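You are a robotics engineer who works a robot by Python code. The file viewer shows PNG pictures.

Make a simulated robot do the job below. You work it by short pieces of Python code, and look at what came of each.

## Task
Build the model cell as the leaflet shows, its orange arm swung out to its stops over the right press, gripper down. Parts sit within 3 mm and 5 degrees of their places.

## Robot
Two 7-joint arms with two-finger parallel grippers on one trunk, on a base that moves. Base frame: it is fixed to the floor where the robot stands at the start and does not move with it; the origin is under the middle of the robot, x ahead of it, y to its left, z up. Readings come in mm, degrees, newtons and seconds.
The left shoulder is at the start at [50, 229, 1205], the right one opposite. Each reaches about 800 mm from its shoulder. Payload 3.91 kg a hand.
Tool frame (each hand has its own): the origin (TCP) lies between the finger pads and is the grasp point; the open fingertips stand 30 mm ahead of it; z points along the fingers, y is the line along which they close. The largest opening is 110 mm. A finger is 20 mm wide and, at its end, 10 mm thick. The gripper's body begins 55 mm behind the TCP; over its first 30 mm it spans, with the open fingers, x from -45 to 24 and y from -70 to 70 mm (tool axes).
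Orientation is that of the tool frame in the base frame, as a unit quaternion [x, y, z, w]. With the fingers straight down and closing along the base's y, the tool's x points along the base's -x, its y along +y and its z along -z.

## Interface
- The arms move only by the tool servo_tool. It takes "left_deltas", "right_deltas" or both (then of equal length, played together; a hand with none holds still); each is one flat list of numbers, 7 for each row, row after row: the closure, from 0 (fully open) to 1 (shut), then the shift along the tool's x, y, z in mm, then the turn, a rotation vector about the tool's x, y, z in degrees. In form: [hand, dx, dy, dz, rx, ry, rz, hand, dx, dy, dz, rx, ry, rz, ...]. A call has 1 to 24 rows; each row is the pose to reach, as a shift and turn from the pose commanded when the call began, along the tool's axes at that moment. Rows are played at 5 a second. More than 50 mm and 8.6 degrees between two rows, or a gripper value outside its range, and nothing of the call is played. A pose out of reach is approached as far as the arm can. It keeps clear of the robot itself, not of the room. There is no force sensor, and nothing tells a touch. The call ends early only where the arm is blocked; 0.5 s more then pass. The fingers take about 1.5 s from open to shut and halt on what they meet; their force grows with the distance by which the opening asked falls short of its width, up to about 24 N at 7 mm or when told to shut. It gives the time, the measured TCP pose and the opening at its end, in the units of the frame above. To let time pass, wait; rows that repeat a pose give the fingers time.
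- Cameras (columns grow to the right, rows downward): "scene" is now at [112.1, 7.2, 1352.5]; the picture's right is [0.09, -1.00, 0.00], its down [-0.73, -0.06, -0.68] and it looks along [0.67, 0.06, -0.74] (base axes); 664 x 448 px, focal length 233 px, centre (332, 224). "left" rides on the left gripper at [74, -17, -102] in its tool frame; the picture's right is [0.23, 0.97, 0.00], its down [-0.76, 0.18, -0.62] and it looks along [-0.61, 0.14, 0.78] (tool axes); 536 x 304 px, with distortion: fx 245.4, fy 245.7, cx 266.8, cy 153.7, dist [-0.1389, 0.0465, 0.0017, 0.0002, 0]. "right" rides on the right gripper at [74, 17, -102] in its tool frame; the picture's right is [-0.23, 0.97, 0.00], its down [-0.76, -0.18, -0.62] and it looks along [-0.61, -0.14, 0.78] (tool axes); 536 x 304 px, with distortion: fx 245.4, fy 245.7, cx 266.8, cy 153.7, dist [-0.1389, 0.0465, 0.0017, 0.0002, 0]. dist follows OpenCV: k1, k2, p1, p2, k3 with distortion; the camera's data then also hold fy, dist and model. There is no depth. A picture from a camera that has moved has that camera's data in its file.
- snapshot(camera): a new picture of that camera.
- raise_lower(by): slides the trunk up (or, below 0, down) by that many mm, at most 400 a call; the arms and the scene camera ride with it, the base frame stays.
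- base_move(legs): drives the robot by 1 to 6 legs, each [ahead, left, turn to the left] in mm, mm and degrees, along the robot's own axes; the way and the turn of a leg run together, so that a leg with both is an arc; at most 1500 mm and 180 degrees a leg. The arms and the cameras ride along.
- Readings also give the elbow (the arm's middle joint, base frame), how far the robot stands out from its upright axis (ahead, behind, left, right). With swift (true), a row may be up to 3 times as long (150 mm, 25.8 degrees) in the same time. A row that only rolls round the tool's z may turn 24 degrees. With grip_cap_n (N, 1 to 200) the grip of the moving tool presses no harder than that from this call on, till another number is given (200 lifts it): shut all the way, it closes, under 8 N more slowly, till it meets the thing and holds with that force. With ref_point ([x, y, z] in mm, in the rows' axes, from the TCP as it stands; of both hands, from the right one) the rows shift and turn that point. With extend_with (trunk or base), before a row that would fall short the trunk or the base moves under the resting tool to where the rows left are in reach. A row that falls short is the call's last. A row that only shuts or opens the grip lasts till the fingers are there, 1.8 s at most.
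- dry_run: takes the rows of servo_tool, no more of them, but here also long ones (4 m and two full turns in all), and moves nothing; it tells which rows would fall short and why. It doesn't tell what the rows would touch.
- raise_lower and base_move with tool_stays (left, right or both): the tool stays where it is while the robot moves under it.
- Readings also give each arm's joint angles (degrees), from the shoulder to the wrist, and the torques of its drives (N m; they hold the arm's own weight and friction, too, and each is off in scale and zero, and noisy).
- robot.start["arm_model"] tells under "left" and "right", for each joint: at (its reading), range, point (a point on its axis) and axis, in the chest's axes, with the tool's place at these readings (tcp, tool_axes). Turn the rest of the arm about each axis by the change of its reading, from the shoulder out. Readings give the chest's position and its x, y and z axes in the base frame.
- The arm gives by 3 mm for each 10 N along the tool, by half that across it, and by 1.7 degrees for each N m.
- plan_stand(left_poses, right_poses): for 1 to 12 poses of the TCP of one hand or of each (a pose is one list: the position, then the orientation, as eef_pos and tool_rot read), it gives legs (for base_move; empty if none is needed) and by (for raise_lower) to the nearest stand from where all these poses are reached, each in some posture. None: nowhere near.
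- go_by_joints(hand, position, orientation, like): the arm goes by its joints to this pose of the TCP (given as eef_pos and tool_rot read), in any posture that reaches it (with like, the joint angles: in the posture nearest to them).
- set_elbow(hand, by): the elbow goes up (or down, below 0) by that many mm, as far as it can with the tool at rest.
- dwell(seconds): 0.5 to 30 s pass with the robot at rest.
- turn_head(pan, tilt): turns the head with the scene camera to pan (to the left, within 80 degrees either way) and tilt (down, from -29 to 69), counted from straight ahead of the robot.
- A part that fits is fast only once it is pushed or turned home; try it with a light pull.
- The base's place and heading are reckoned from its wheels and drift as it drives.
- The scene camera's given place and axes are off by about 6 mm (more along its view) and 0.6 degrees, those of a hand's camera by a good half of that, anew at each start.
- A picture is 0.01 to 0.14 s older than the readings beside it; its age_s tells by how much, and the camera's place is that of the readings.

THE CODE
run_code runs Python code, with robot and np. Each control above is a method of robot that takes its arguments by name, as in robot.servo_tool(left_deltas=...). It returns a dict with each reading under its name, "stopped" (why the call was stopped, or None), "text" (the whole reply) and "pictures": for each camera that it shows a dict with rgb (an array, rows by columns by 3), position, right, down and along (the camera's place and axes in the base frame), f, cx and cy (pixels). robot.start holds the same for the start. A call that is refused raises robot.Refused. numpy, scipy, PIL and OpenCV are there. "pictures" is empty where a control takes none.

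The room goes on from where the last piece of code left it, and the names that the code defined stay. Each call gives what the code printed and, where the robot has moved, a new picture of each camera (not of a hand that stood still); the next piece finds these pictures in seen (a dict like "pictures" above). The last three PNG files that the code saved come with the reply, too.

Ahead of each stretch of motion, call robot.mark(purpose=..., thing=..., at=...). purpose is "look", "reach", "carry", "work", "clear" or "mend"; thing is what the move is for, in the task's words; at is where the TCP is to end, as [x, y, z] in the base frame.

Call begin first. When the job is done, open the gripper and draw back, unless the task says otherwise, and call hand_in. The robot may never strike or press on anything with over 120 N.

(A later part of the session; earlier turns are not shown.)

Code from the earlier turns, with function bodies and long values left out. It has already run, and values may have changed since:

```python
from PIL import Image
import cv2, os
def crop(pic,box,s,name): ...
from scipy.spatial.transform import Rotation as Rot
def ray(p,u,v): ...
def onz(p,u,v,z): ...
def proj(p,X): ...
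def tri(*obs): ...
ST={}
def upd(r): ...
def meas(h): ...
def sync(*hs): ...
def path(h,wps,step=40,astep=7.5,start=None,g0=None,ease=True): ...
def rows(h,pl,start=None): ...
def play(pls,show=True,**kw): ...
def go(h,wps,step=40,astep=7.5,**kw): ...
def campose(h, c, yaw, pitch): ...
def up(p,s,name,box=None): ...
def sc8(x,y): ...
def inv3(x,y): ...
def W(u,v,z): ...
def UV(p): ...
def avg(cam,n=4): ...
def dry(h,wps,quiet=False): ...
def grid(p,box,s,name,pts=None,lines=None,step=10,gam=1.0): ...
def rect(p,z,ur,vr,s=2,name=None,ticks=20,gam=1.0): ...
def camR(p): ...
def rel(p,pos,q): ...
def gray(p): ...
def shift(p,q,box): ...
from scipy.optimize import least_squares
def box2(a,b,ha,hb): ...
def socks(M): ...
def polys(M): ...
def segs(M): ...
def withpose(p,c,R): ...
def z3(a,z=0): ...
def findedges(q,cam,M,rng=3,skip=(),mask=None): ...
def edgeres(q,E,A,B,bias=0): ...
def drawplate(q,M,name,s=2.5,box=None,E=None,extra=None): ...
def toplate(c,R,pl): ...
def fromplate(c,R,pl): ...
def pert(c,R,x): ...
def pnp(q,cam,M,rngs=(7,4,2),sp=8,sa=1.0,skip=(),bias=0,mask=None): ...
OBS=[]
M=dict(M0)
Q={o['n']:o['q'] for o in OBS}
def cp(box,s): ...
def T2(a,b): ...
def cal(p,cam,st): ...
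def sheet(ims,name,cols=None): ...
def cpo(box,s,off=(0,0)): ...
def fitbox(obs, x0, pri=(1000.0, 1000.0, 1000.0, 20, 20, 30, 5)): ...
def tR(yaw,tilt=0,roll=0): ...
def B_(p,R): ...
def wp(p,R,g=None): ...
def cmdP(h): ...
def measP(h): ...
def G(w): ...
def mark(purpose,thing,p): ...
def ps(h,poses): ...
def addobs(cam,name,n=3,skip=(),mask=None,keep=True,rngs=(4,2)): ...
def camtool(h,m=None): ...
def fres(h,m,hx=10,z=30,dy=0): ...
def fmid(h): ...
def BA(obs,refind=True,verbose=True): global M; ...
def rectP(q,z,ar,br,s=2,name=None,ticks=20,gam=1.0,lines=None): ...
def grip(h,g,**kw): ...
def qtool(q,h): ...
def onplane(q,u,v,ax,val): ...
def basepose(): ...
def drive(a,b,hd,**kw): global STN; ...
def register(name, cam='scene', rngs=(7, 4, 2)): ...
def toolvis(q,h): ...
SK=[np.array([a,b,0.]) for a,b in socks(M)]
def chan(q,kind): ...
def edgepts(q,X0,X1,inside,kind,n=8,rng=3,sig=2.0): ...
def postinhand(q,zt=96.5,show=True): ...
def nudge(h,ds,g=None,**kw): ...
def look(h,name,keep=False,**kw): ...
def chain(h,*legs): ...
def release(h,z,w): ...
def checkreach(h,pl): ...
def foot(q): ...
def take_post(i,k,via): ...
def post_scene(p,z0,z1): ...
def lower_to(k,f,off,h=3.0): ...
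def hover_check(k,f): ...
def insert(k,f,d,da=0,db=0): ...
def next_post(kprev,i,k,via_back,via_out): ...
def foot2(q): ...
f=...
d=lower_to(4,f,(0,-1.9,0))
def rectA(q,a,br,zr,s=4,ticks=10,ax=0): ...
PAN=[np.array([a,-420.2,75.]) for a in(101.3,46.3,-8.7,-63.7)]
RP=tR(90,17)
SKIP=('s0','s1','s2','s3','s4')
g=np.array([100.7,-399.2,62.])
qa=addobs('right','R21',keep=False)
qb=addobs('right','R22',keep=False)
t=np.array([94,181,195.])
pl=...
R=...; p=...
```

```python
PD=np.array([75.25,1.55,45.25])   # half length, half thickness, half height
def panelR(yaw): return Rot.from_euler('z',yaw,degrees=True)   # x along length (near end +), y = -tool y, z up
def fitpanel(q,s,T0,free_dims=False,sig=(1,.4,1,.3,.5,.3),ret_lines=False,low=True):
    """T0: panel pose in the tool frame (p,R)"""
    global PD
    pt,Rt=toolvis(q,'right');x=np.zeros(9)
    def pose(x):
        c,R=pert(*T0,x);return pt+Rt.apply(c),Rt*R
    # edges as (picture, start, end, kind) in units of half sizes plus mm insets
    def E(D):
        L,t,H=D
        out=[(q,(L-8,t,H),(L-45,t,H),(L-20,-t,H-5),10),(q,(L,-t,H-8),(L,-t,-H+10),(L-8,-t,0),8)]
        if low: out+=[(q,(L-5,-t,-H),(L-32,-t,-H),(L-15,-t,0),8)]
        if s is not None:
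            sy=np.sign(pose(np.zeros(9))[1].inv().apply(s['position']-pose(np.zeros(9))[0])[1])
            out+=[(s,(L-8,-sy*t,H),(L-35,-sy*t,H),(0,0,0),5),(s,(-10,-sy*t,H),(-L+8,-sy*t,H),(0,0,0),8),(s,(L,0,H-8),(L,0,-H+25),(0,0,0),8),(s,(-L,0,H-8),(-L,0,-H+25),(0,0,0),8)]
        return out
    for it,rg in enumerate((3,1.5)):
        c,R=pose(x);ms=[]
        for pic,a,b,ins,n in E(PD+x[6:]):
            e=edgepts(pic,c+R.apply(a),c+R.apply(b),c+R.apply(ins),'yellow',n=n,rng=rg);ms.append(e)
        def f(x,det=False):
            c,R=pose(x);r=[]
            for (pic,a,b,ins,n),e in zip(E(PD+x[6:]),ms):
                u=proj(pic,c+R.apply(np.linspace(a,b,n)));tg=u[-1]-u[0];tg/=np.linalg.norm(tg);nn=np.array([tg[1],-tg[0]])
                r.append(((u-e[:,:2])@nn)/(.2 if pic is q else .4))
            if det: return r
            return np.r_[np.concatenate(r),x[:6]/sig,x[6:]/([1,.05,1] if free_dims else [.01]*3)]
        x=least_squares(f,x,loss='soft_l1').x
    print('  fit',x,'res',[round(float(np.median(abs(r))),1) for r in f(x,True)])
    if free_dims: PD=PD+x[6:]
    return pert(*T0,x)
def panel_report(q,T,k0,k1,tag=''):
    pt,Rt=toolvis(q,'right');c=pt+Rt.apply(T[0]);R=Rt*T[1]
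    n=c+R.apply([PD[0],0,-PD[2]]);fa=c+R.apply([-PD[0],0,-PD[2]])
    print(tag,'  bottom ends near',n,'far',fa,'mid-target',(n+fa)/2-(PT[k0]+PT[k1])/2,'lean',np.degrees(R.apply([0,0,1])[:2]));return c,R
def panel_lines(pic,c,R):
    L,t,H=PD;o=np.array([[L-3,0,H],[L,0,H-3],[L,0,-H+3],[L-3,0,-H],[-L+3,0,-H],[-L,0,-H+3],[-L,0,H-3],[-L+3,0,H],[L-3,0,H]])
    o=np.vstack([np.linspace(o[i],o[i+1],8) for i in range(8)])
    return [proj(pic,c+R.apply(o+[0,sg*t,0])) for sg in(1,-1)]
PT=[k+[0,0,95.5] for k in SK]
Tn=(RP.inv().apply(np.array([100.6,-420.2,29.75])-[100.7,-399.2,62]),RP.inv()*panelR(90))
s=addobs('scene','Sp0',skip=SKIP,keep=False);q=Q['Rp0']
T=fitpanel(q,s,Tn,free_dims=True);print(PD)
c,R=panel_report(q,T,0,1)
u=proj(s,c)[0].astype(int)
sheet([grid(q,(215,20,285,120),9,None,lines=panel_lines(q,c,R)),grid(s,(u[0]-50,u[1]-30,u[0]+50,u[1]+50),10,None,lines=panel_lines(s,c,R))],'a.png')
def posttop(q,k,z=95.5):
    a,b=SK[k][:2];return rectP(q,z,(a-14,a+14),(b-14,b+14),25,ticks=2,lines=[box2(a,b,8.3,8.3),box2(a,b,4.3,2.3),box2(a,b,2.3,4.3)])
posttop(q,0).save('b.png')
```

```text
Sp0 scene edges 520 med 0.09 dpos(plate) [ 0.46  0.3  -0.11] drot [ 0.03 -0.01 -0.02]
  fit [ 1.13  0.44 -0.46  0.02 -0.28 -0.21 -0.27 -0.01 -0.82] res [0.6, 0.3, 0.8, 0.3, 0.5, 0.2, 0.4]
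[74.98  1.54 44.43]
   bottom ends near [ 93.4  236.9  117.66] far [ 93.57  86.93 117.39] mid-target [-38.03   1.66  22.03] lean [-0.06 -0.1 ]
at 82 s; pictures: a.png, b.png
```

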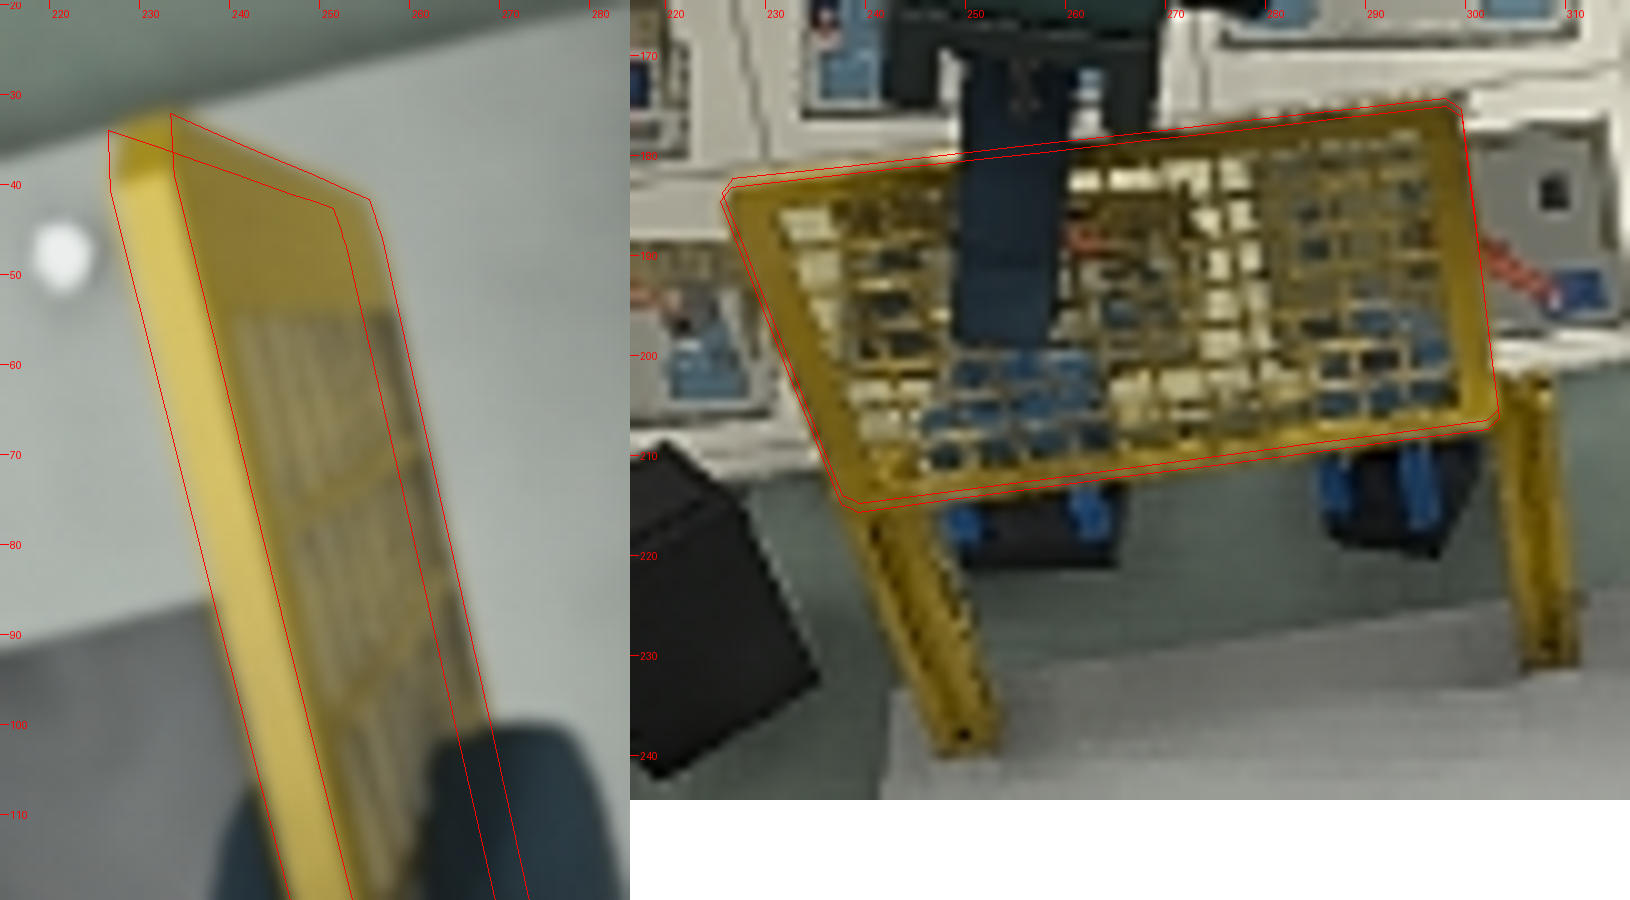

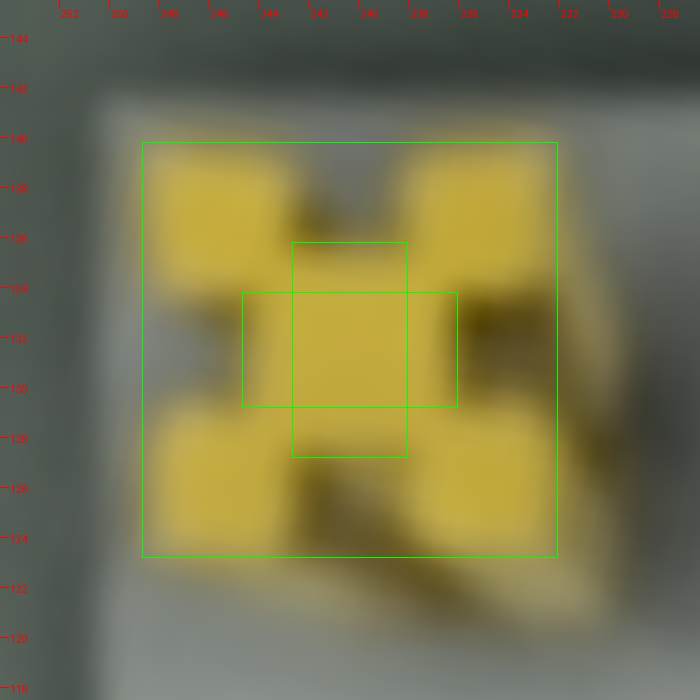

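```python
def panel_hover(k0,k1,T,name,ax=0):
    q,p,R=look('right',name,skip=SKIP);s=addobs('scene','Stmp',skip=SKIP,keep=False)
    c,R=panel_report(q,T,k0,k1)
    n=c+R.apply([PD[0],0,-PD[2]]);u=proj(q,n)[0].astype(int);us=proj(s,c)[0].astype(int)
    pl=[proj(q,z3(np.vstack([box2(*SK[k0][:2],*hh)]*2),95.5)) for hh in((8.3,8.3),)]
    sheet([grid(q,(u[0]-30,max(0,u[1]-32),u[0]+25,u[1]+25),14,None,lines=[(l,'lime') for l in pl]),grid(s,(us[0]-50,us[1]-30,us[0]+50,us[1]+50),9,None,lines=panel_lines(s,c,R))],'a.png')
    fa=c+R.apply([-PD[0],0,-PD[2]]);return (n+fa)/2-(PT[k0]+PT[k1])/2,n,fa
mark('carry','fence panel',(131.5,180,82))
nudge('right',[(12,-.4,-2),(28,-1,-6),(37,-1.3,-12),(38,-1.4,-17.5)])
d,n,fa=panel_hover(0,1,T,'Rp0h')
```

```text
right at [ 694.7  131.8 1047.2] err [-0.8 -0.  -1.4] ang 0.36 w 2.3 j [84.4, 34.8, -76.6, 77.3, -89.4, 83.8, -26.3] t 82.9
Rp0h right edges 202 med 0.06 dpos(plate) [ 0.58 -0.12  1.35] drot [ 0.06  0.01 -0.05]
  tool [131.4  179.47 177.92] vis-cmd [-0.6  -0.13  0.42] meas-cmd [-0.75  0.1  -1.38] rot [ 0.06 -0.16 -0.31]
Stmp scene edges 525 med 0.09 dpos(plate) [ 0.63  0.31 -0.04] drot [ 0.01  0.   -0.03]
   bottom ends near [130.86 234.58 100.99] far [131.14  84.61 100.69] mid-target [-0.52 -0.65  5.34] lean [-0.01 -0.12]
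at 83 s; pictures: scene, right, a.png
```

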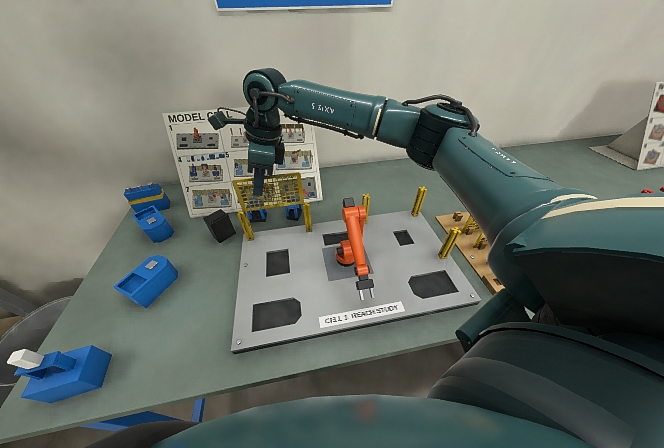

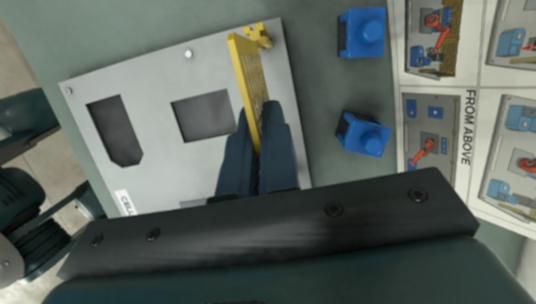

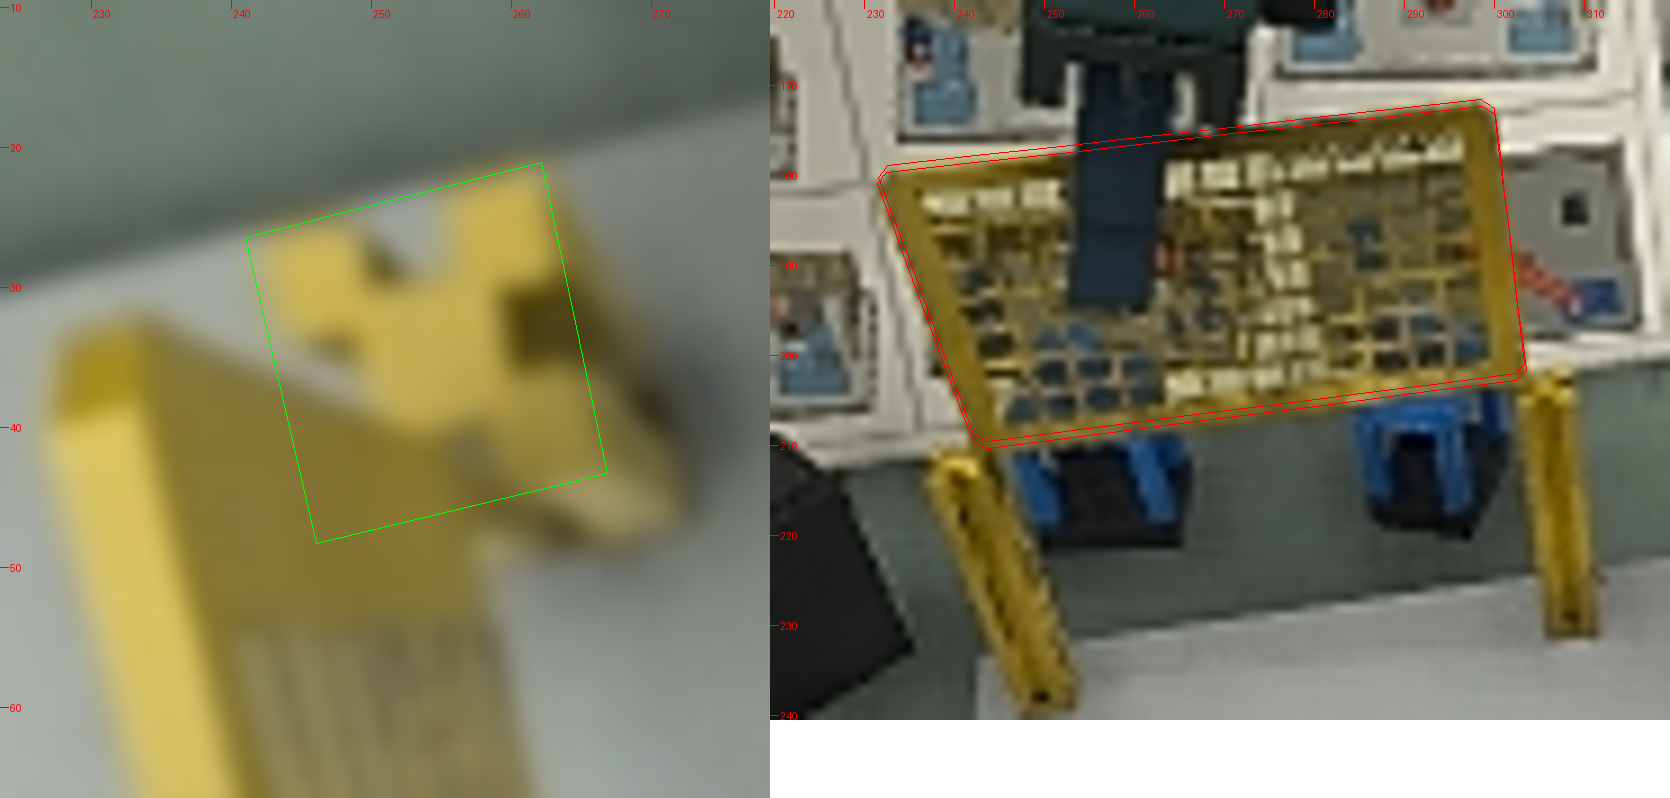

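```python
mark('work','fence panel',(131.5,180,82))
c=np.array([.6,.6,0])
nudge('right',[c+[0,0,-2],c+[0,0,-6],c+[0,0,-10],c+[0,0,-14]])
d,n,fa=panel_hover(0,1,T,'Rp0i');print(ST['right_joint torques'])
s=Q['Stmp'];T2=fitpanel(Q['Rp0i'],s,T,low=False)
def post_lines(s,ks): return [(proj(s,z3(np.vstack([box2(*SK[k][:2],8.3,8.3)]*2),95.5)),'lime') for k in ks]+[(proj(s,[[SK[k][0]-8.3,SK[k][1]+e,z] for z in(0,95.5)]),'lime') for k in ks for e in(-8.3,8.3)]
us=proj(s,(PT[0]+PT[1])/2)[0].astype(int);grid(s,(us[0]-50,us[1]-25,us[0]+50,us[1]+40),14,'b.png',lines=post_lines(s,(0,1)))
```

```text
right at [ 695.9  132.6 1033.2] err [-0.   0.1 -1.4] ang 0.36 w 2.3 j [83.0, 34.7, -77.0, 77.0, -90.2, 82.4, -26.7] t 84.1
Rp0i right edges 197 med 0.04 dpos(plate) [-0.06  0.68  1.77] drot [0.14 0.02 0.02]
  tool [132.55 180.43 163.65] vis-cmd [-0.05  0.23  0.15] meas-cmd [-0.04  0.08 -1.38] rot [ 0.01 -0.11 -0.27]
Stmp scene edges 527 med 0.09 dpos(plate) [ 0.61  0.31 -0.06] drot [ 0.01  0.01 -0.02]
   bottom ends near [132.11 235.61  86.78] far [132.25  85.64  86.33] mid-target [ 0.66  0.38 -8.95] lean [-0.05 -0.17]
[14.91, -0.71, 7.05, 1.1, 0.23, -0.25, 0.05]
  fit [-0.38  1.56 -0.72  1.87  0.52  0.09 -0.   -0.   -0.  ] res [0.4, 1.4, 0.3, 0.3, 0.2, 0.6]
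at 84 s; pictures: scene, right, a.png, b.png
```

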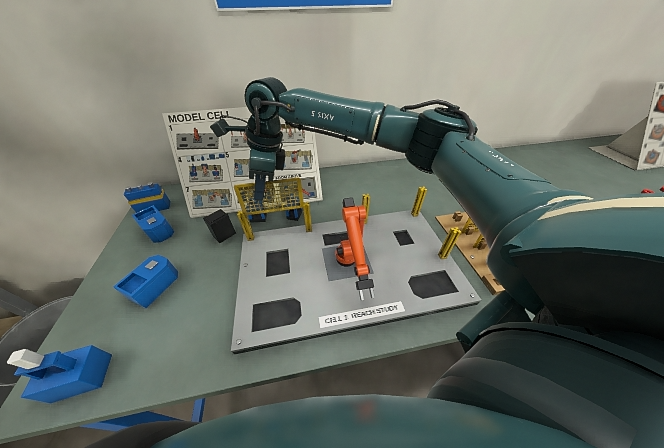

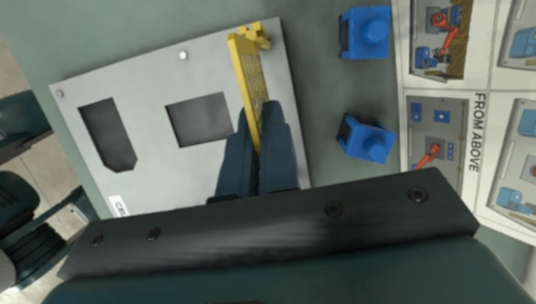

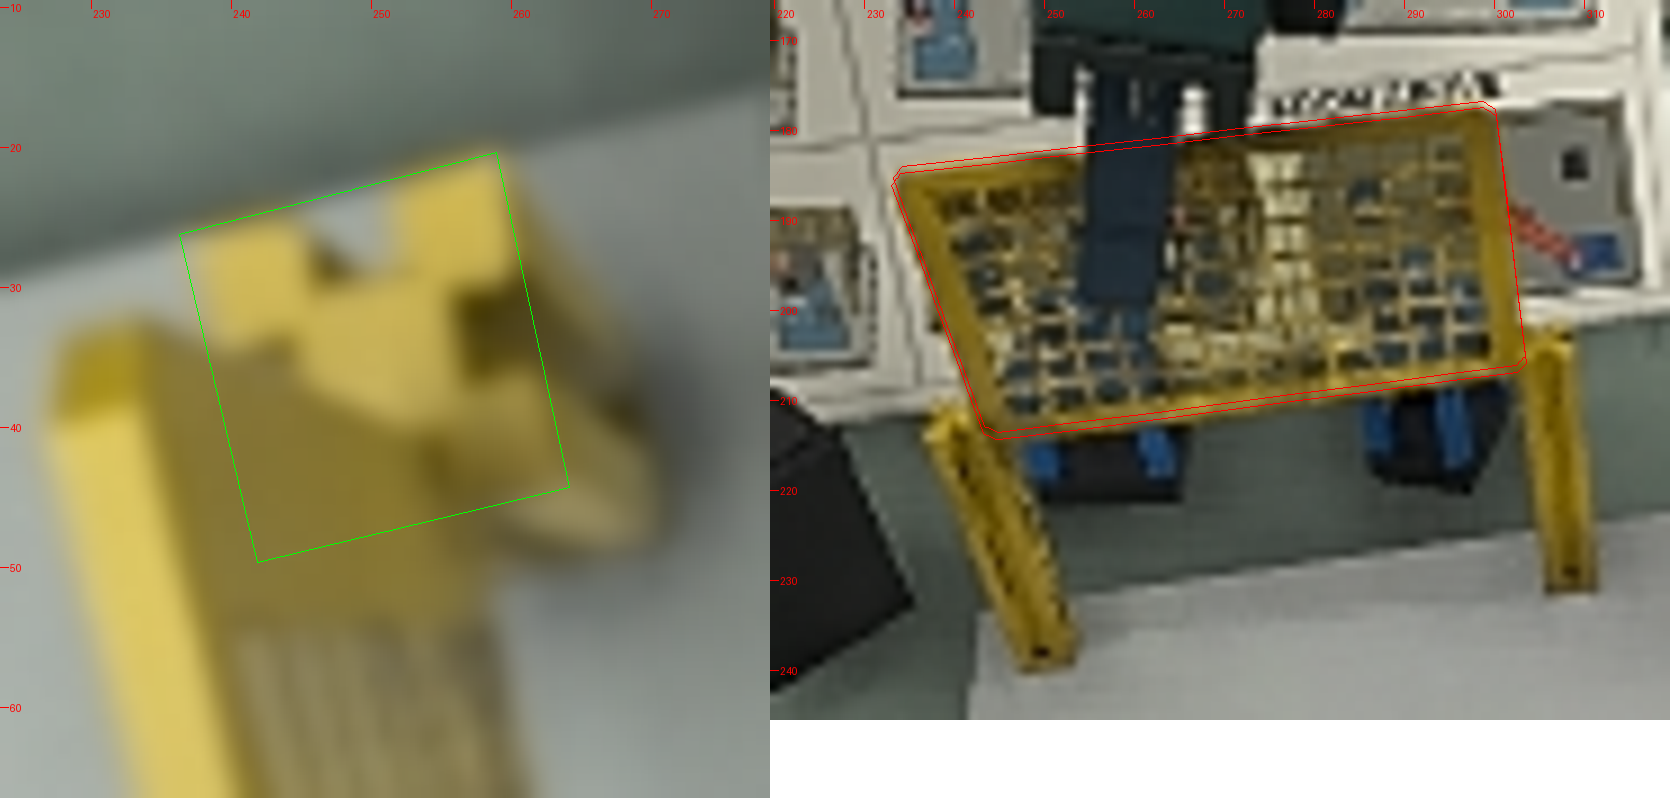

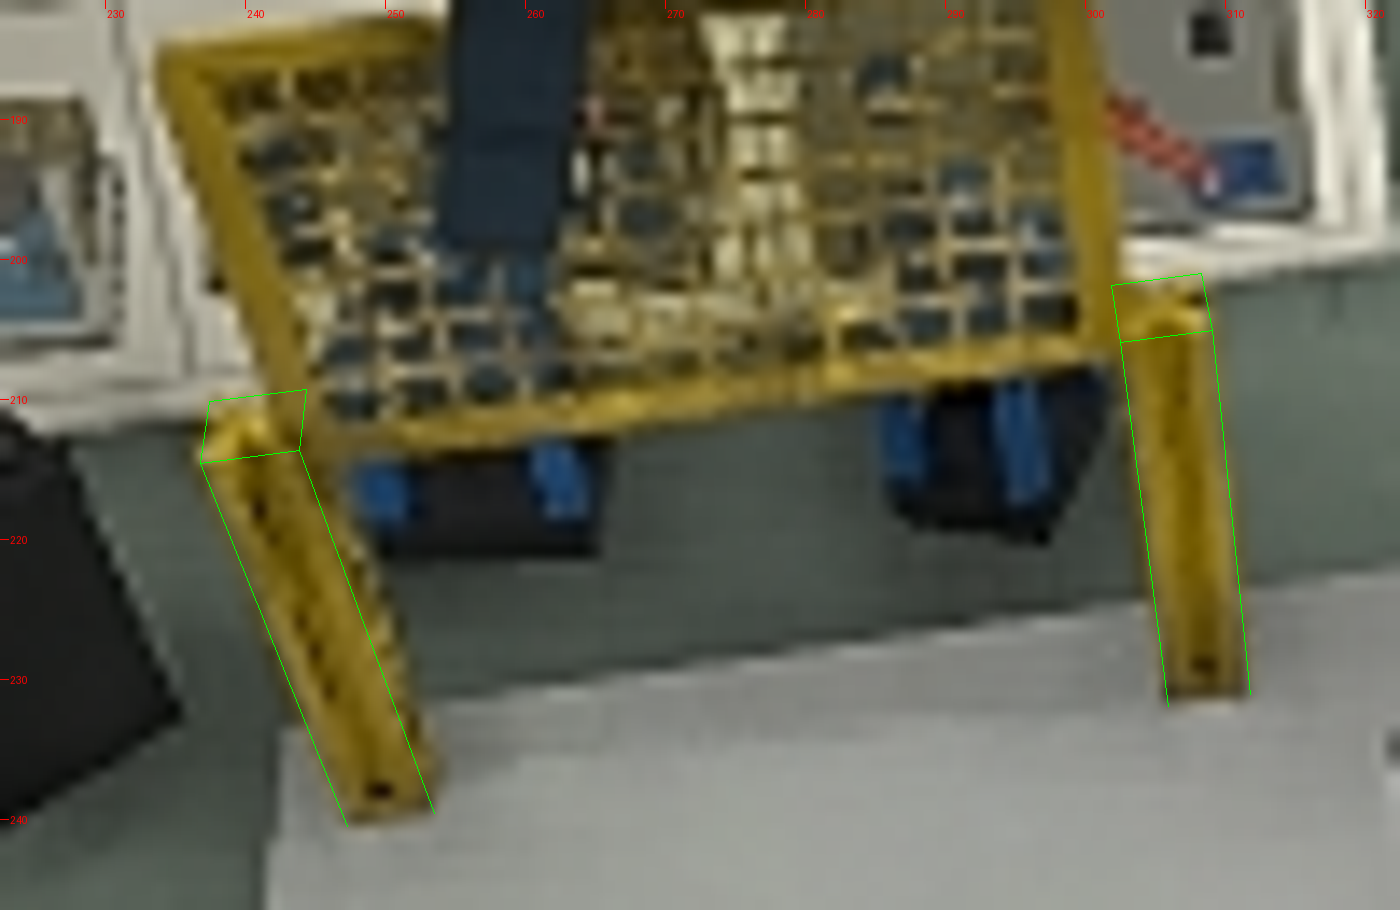

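```python
def panel_home(k0,k1,T,name,corr,zb):
    dz=2.5-zb;c=np.array([corr[0],corr[1],0])
    nudge('right',[c*min(1,2*u)+[0,0,dz*u] for u in(.12,.32,.54,.76,.92,1.0)])
    q,p,R=look('right',name,skip=SKIP);c,R=panel_report(q,T,k0,k1);print(ST['right_joint torques'])
    s=addobs('scene','Stmp',skip=SKIP,keep=False);us=proj(s,c)[0].astype(int)
    sheet([grid(q,(200,0,310,130),7,None,lines=panel_lines(q,c,R)),grid(s,(us[0]-50,us[1]-30,us[0]+50,us[1]+40),10,None,lines=post_lines(s,(k0,k1))+panel_lines(s,c,R)[:1])],'a.png')
    return p
p=panel_home(0,1,T,'Rp0j',(-.5,-.2),86.5)
```

```text
right at [695.2 131.7 953.7] err [-0.3 -0.5  3.1] ang 0.64 w 2.3 j [75.6, 34.1, -79.6, 75.3, -94.3, 74.6, -28.6] t 85.6
Rp0j right edges 150 med 0.05 dpos(plate) [0.69 0.95 0.97] drot [ 0.   -0.03 -0.06]
  tool [132.04 180.39  83.94] vis-cmd [-0.06  0.39  4.44] meas-cmd [-0.38 -0.49  3.12] rot [-0.08 -0.57 -0.27]
   bottom ends near [131.74 234.94   6.62] far [131.82  84.97   7.39] mid-target [  0.26  -0.3  -88.5 ] lean [-0.14  0.3 ]
[12.06, -0.62, 4.8, 1.15, 0.06, -0.29, 0.05]
Stmp scene edges 491 med 0.09 dpos(plate) [ 1.02  0.15 -0.18] drot [-0.02 -0.01 -0.01]
at 86 s; pictures: scene, right, a.png
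```

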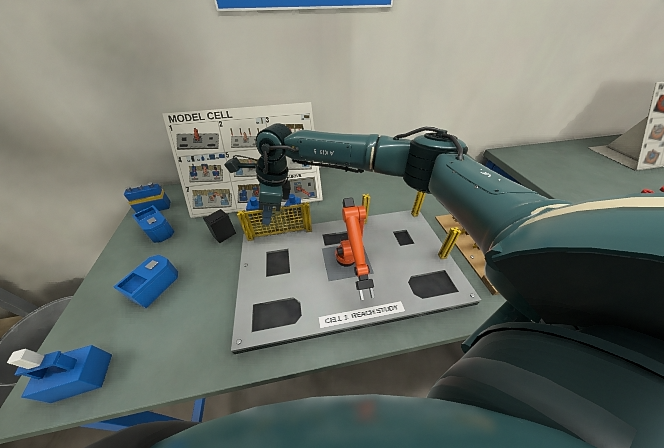

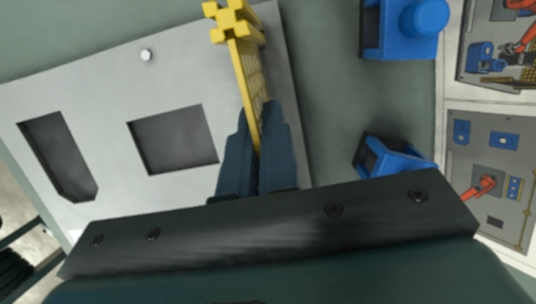

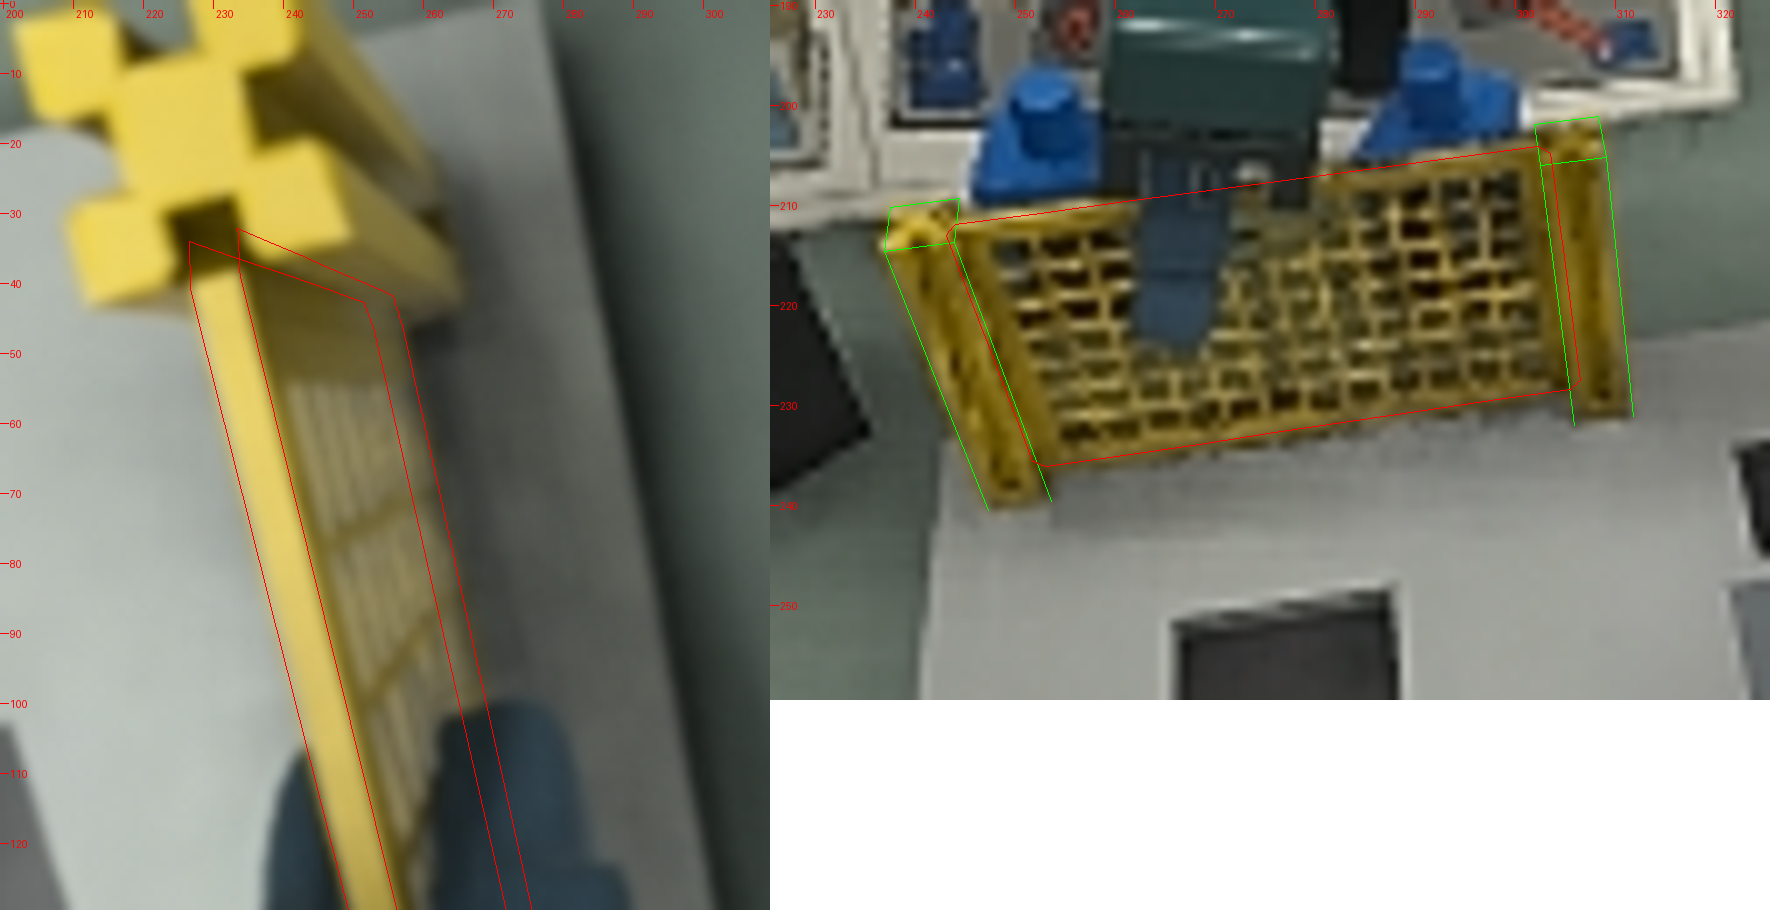

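```python
def fetch_panel(i,via_back,via_out,t,Rt,name,zrel=83.5):
    p,R=cmdP('right');mark('clear','fence panel',p+[0,0,60])
    p,R=release('right',zrel,26)
    g=np.array([PAN[i][0]-.6,-399.2,62.])
    mark('reach','fence panel',g)
    pl=chain('right',([wp(p+[0,0,56],R)]+[wp(v,RP) for v in via_back]+[wp(g+[0,14,80],RP),wp(g+[0,0,52],RP)],45,True),([wp(g,RP)],22,False))
    if not checkreach('right',pl): return
    play({'right':pl});qa=addobs('right',name+'a',keep=False);grip('right',1.0)
    if not 1<ST['right_width']<5: print('odd width');return
    mark('carry','fence panel',t)
    pl=chain('right',([wp(g+[0,0,28],RP)],14,False),([wp(g+[0,4,95],RP)]+[wp(v,r) for v,r in via_out]+[wp(t,Rt)],44,True))
    if not checkreach('right',pl): return
    play({'right':pl});q,p,R=look('right',name,keep=True,skip=SKIP);s=addobs('scene','Stmp',skip=SKIP,keep=False)
    return q,s
def showfit(q,s,T,k0,k1):
    c,R=panel_report(q,T,k0,k1);u=proj(s,c)[0].astype(int)
    sheet([grid(q,(215,20,285,120),8,None,lines=panel_lines(q,c,R)),grid(s,(u[0]-45,u[1]-30,u[0]+45,u[1]+50),8,None,lines=panel_lines(s,c,R)),posttop(q,k0).resize((420,420))],'a.png')
T0p=T
res=fetch_panel(1,[(128,130,165),(115,-200,165)],[((52,-365,197),RP),((95,-240,200),RP),((100,-30,198),RP)],(103,20.5,195),RP,'Rp1')
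if res:
    q,s=res;T=fitpanel(q,s,T0p,sig=(1,.3,.7,.15,.4,.15));showfit(q,s,T,1,2)
```

```text
right at [ 709.3 -455.   932.1] err [ 0.6 -1.8 -1. ] ang 0.28 w 26.5 j [63.5, 98.5, -88.1, 67.0, -58.9, 73.7, -107.2] t 90.7
Rp1a right edges 0 med None dpos(plate) [0. 0. 0.] drot [0. 0. 0.]
right at [ 709.1 -454.9  932.2] err [ 0.4 -1.7 -0.9] ang 0.2 w 2.3 j [63.5, 98.5, -88.0, 67.0, -59.0, 73.7, -107.1] t 91.5
right at [ 693.3  -29.2 1066.5] err [-0.6  0.7  0.4] ang 0.21 w 2.3 j [80.0, 62.2, -69.4, 97.8, -83.8, 88.0, -32.4] t 95.1
Rp1 right edges 237 med 0.08 dpos(plate) [-0.48  0.01 -0.09] drot [-0.01  0.05  0.01]
  tool [102.24  20.85 195.  ] vis-cmd [-0.76  0.35  0.  ] meas-cmd [-0.48  0.77  0.42] rot [ 0.01  0.11 -0.15]
Stmp scene edges 472 med 0.09 dpos(plate) [ 0.46  0.13 -0.09] drot [ 0.02 -0.   -0.01]
  fit [-0.01 -0.06  0.27 -0.04  0.23 -0.    0.    0.    0.  ] res [0.2, 0.2, 1.3, 0.4, 0.4, 0.4, 0.2]
   bottom ends near [101.96  76.14 118.31] far [101.78 -73.83 117.89] mid-target [-29.64   1.15  22.6 ] lean [-0.06 -0.16]
at 95 s; pictures: scene, right, a.png
```

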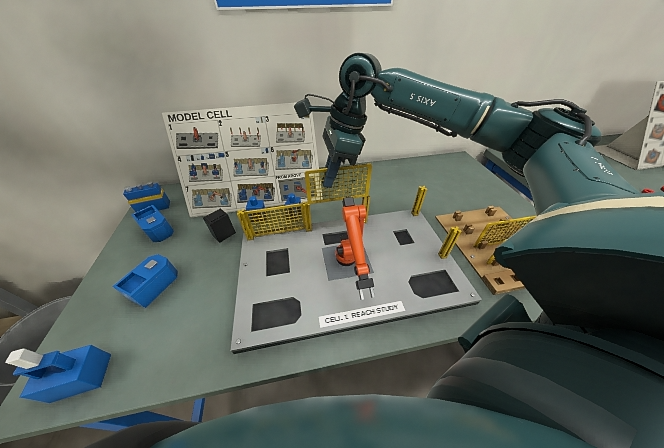

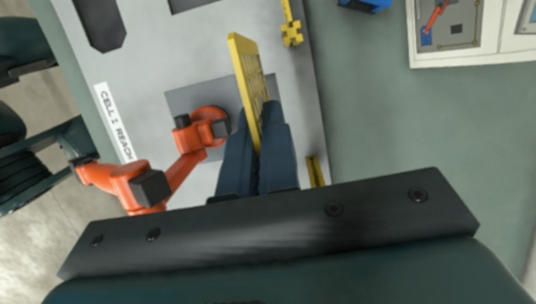

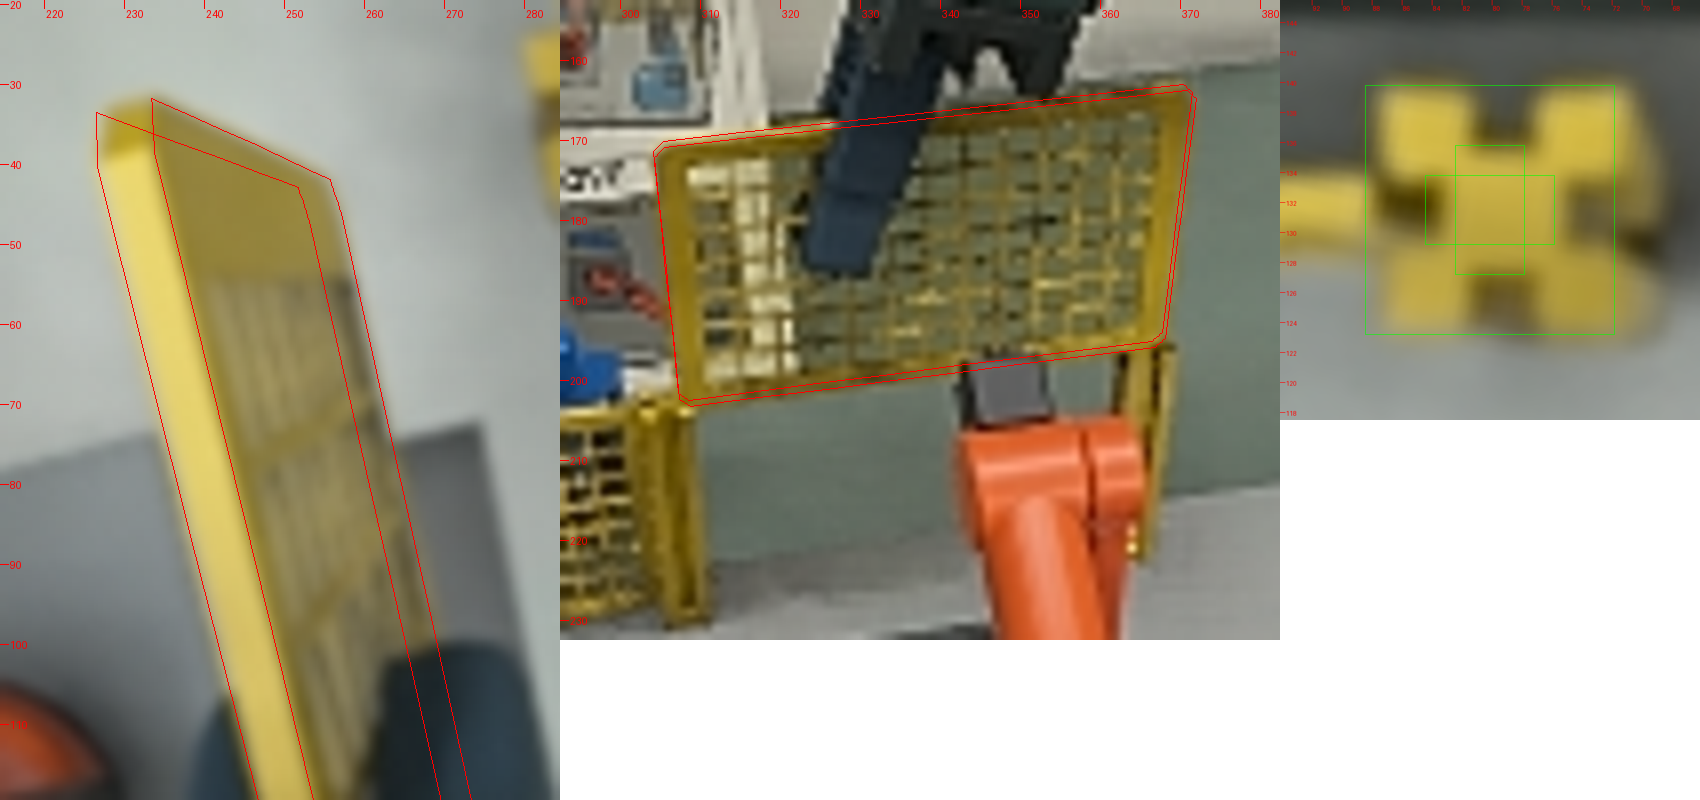

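```python
nudge('right',[(10,-.4,-2),(22,-1,-6),(29,-1.4,-12),(29.6,-1.5,-18)])
d,n,fa=panel_hover(1,2,T,'Rp1h')
```

```text
right at [ 722.1  -25.9 1047.1] err [-1.2  0.4 -1. ] ang 0.15 w 2.3 j [78.7, 59.3, -70.0, 90.1, -85.2, 86.9, -37.8] t 96.2
Rp1h right edges 248 med 0.07 dpos(plate) [ 1.94 -0.47  1.37] drot [ 0.01 -0.13 -0.13]
  tool [133.54  18.4  177.68] vis-cmd [ 0.94 -0.6   0.68] meas-cmd [-1.14  0.63 -0.98] rot [ 0.25  0.04 -0.15]
Stmp scene edges 492 med 0.09 dpos(plate) [ 0.5   0.25 -0.01] drot [ 0.01 -0.01 -0.01]
   bottom ends near [132.87  73.6  100.92] far [132.89 -76.37 100.68] mid-target [ 1.37 -1.39  5.3 ] lean [ 0.18 -0.09]
at 96 s; pictures: scene, right, a.png
```

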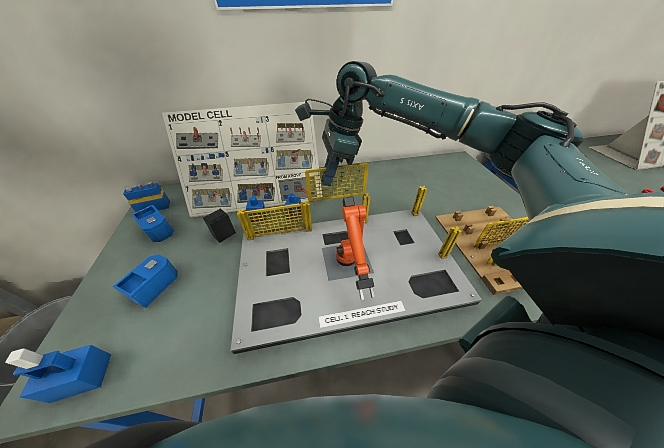

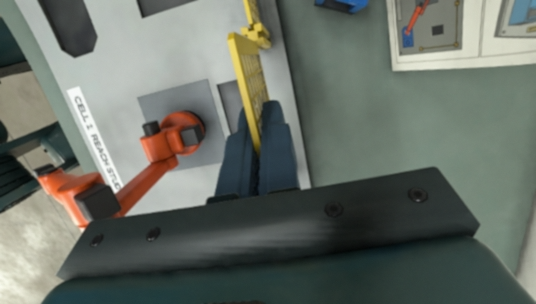

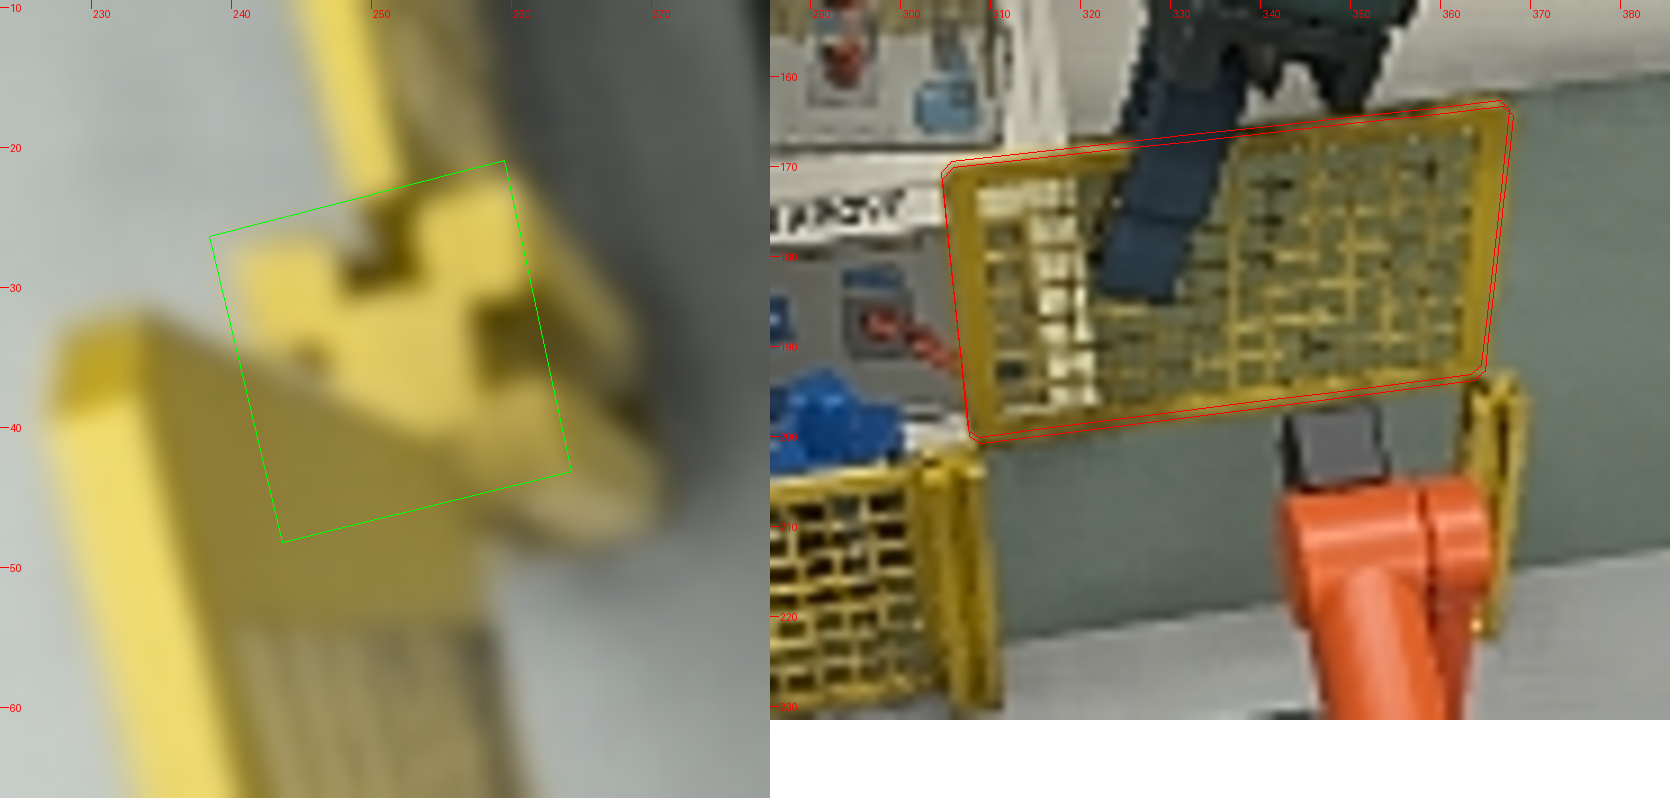

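```python
mark('work','fence panel',(131.5,20,83))
nudge('right',[(-.9,.8,-1.5),(-.9,.8,-3.2)])
d,n,fa=panel_hover(1,2,T,'Rp1h2')
```

```text
right at [ 722.5  -27.  1046. ] err [ 0.2 -1.3  1.1] ang 0.33 w 2.3 j [78.4, 59.4, -70.1, 90.4, -85.4, 86.4, -37.7] t 97.1
Rp1h2 right edges 253 med 0.1 dpos(plate) [ 1.05  0.56 -0.63] drot [ 0.05 -0.02 -0.  ]
  tool [132.37  19.14 174.  ] vis-cmd [ 0.67 -0.66  0.2 ] meas-cmd [-0.03 -1.32  1.12] rot [ 0.12  0.11 -0.18]
Stmp scene edges 491 med 0.09 dpos(plate) [ 0.63  0.22 -0.  ] drot [-0.   -0.   -0.01]
   bottom ends near [131.89  74.43  97.31] far [131.89 -75.54  96.88] mid-target [ 0.38 -0.56  1.59] lean [ 0.04 -0.16]
at 97 s; pictures: scene, a.png
```

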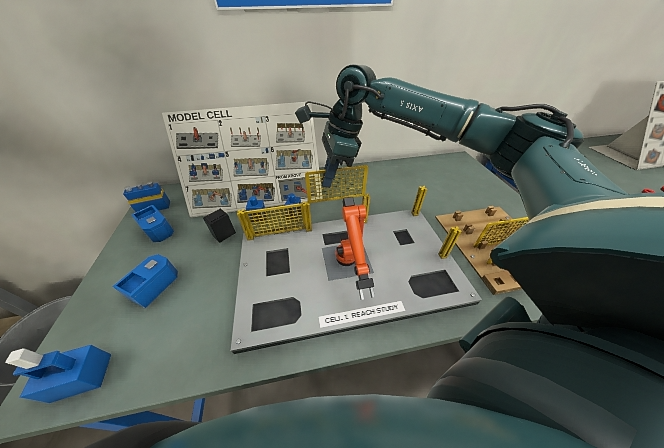

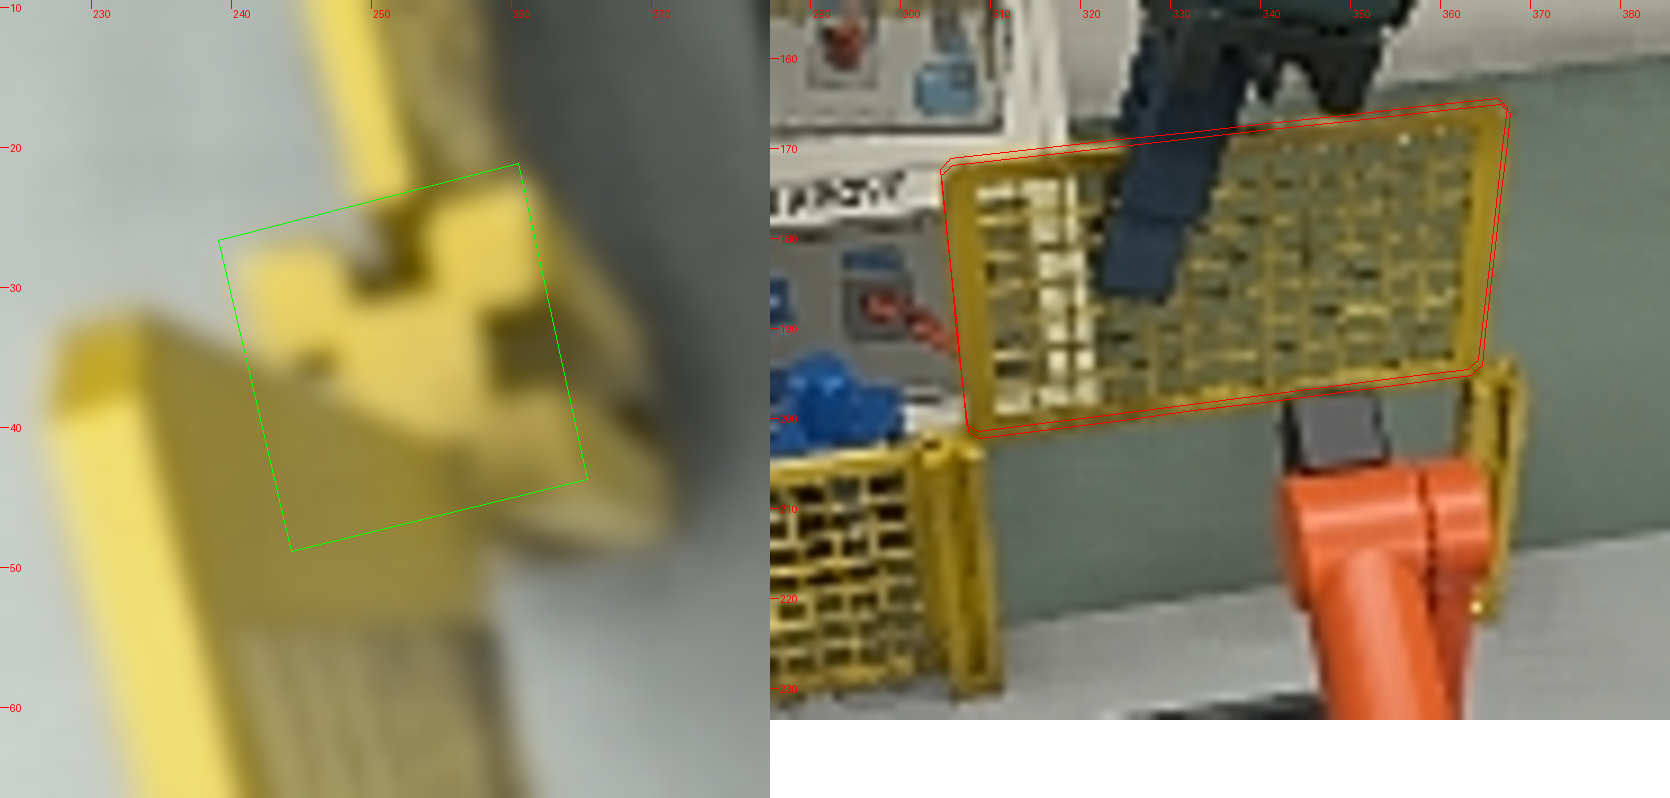

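```python
def panel_enter(k0,k1,T,name,corr,h):
    c=np.array([corr[0],corr[1],0])
    nudge('right',[c+[0,0,-h*.5],c+[0,0,-h-2],c+[0,0,-h-5.5],c+[0,0,-h-9]])
    d,n,fa=panel_hover(k0,k1,T,name);print(ST['right_joint torques'])
    s=Q['Stmp'];us=proj(s,(PT[k0]+PT[k1])/2)[0].astype(int);grid(s,(us[0]-50,us[1]-25,us[0]+50,us[1]+45),12,'b.png',lines=post_lines(s,(k0,k1)))
    return d,n,fa
d,n,fa=panel_enter(1,2,T,'Rp1i',(-.15,0),1.6)
```

```text
right at [ 722.   -25.2 1034. ] err [-0.2  0.5 -0.3] ang 0.22 w 2.3 j [77.2, 59.5, -70.4, 90.7, -86.0, 85.1, -37.8] t 98.2
Rp1i right edges 262 med 0.07 dpos(plate) [ 1.49 -0.01  0.55] drot [ 0.05 -0.13 -0.07]
  tool [132.26  19.55 163.75] vis-cmd [ 0.71 -0.25  0.55] meas-cmd [-0.07  0.54 -0.28] rot [ 0.2   0.05 -0.18]
Stmp scene edges 490 med 0.09 dpos(plate) [ 0.48  0.04 -0.08] drot [ 0.02 -0.02  0.  ]
   bottom ends near [131.67  74.77  87.01] far [131.71 -75.2   86.73] mid-target [ 0.18 -0.22 -8.63] lean [ 0.11 -0.11]
[12.0, 1.35, 7.32, 1.56, 0.26, -0.26, 0.13]
at 98 s; pictures: scene, right, a.png, b.png
```

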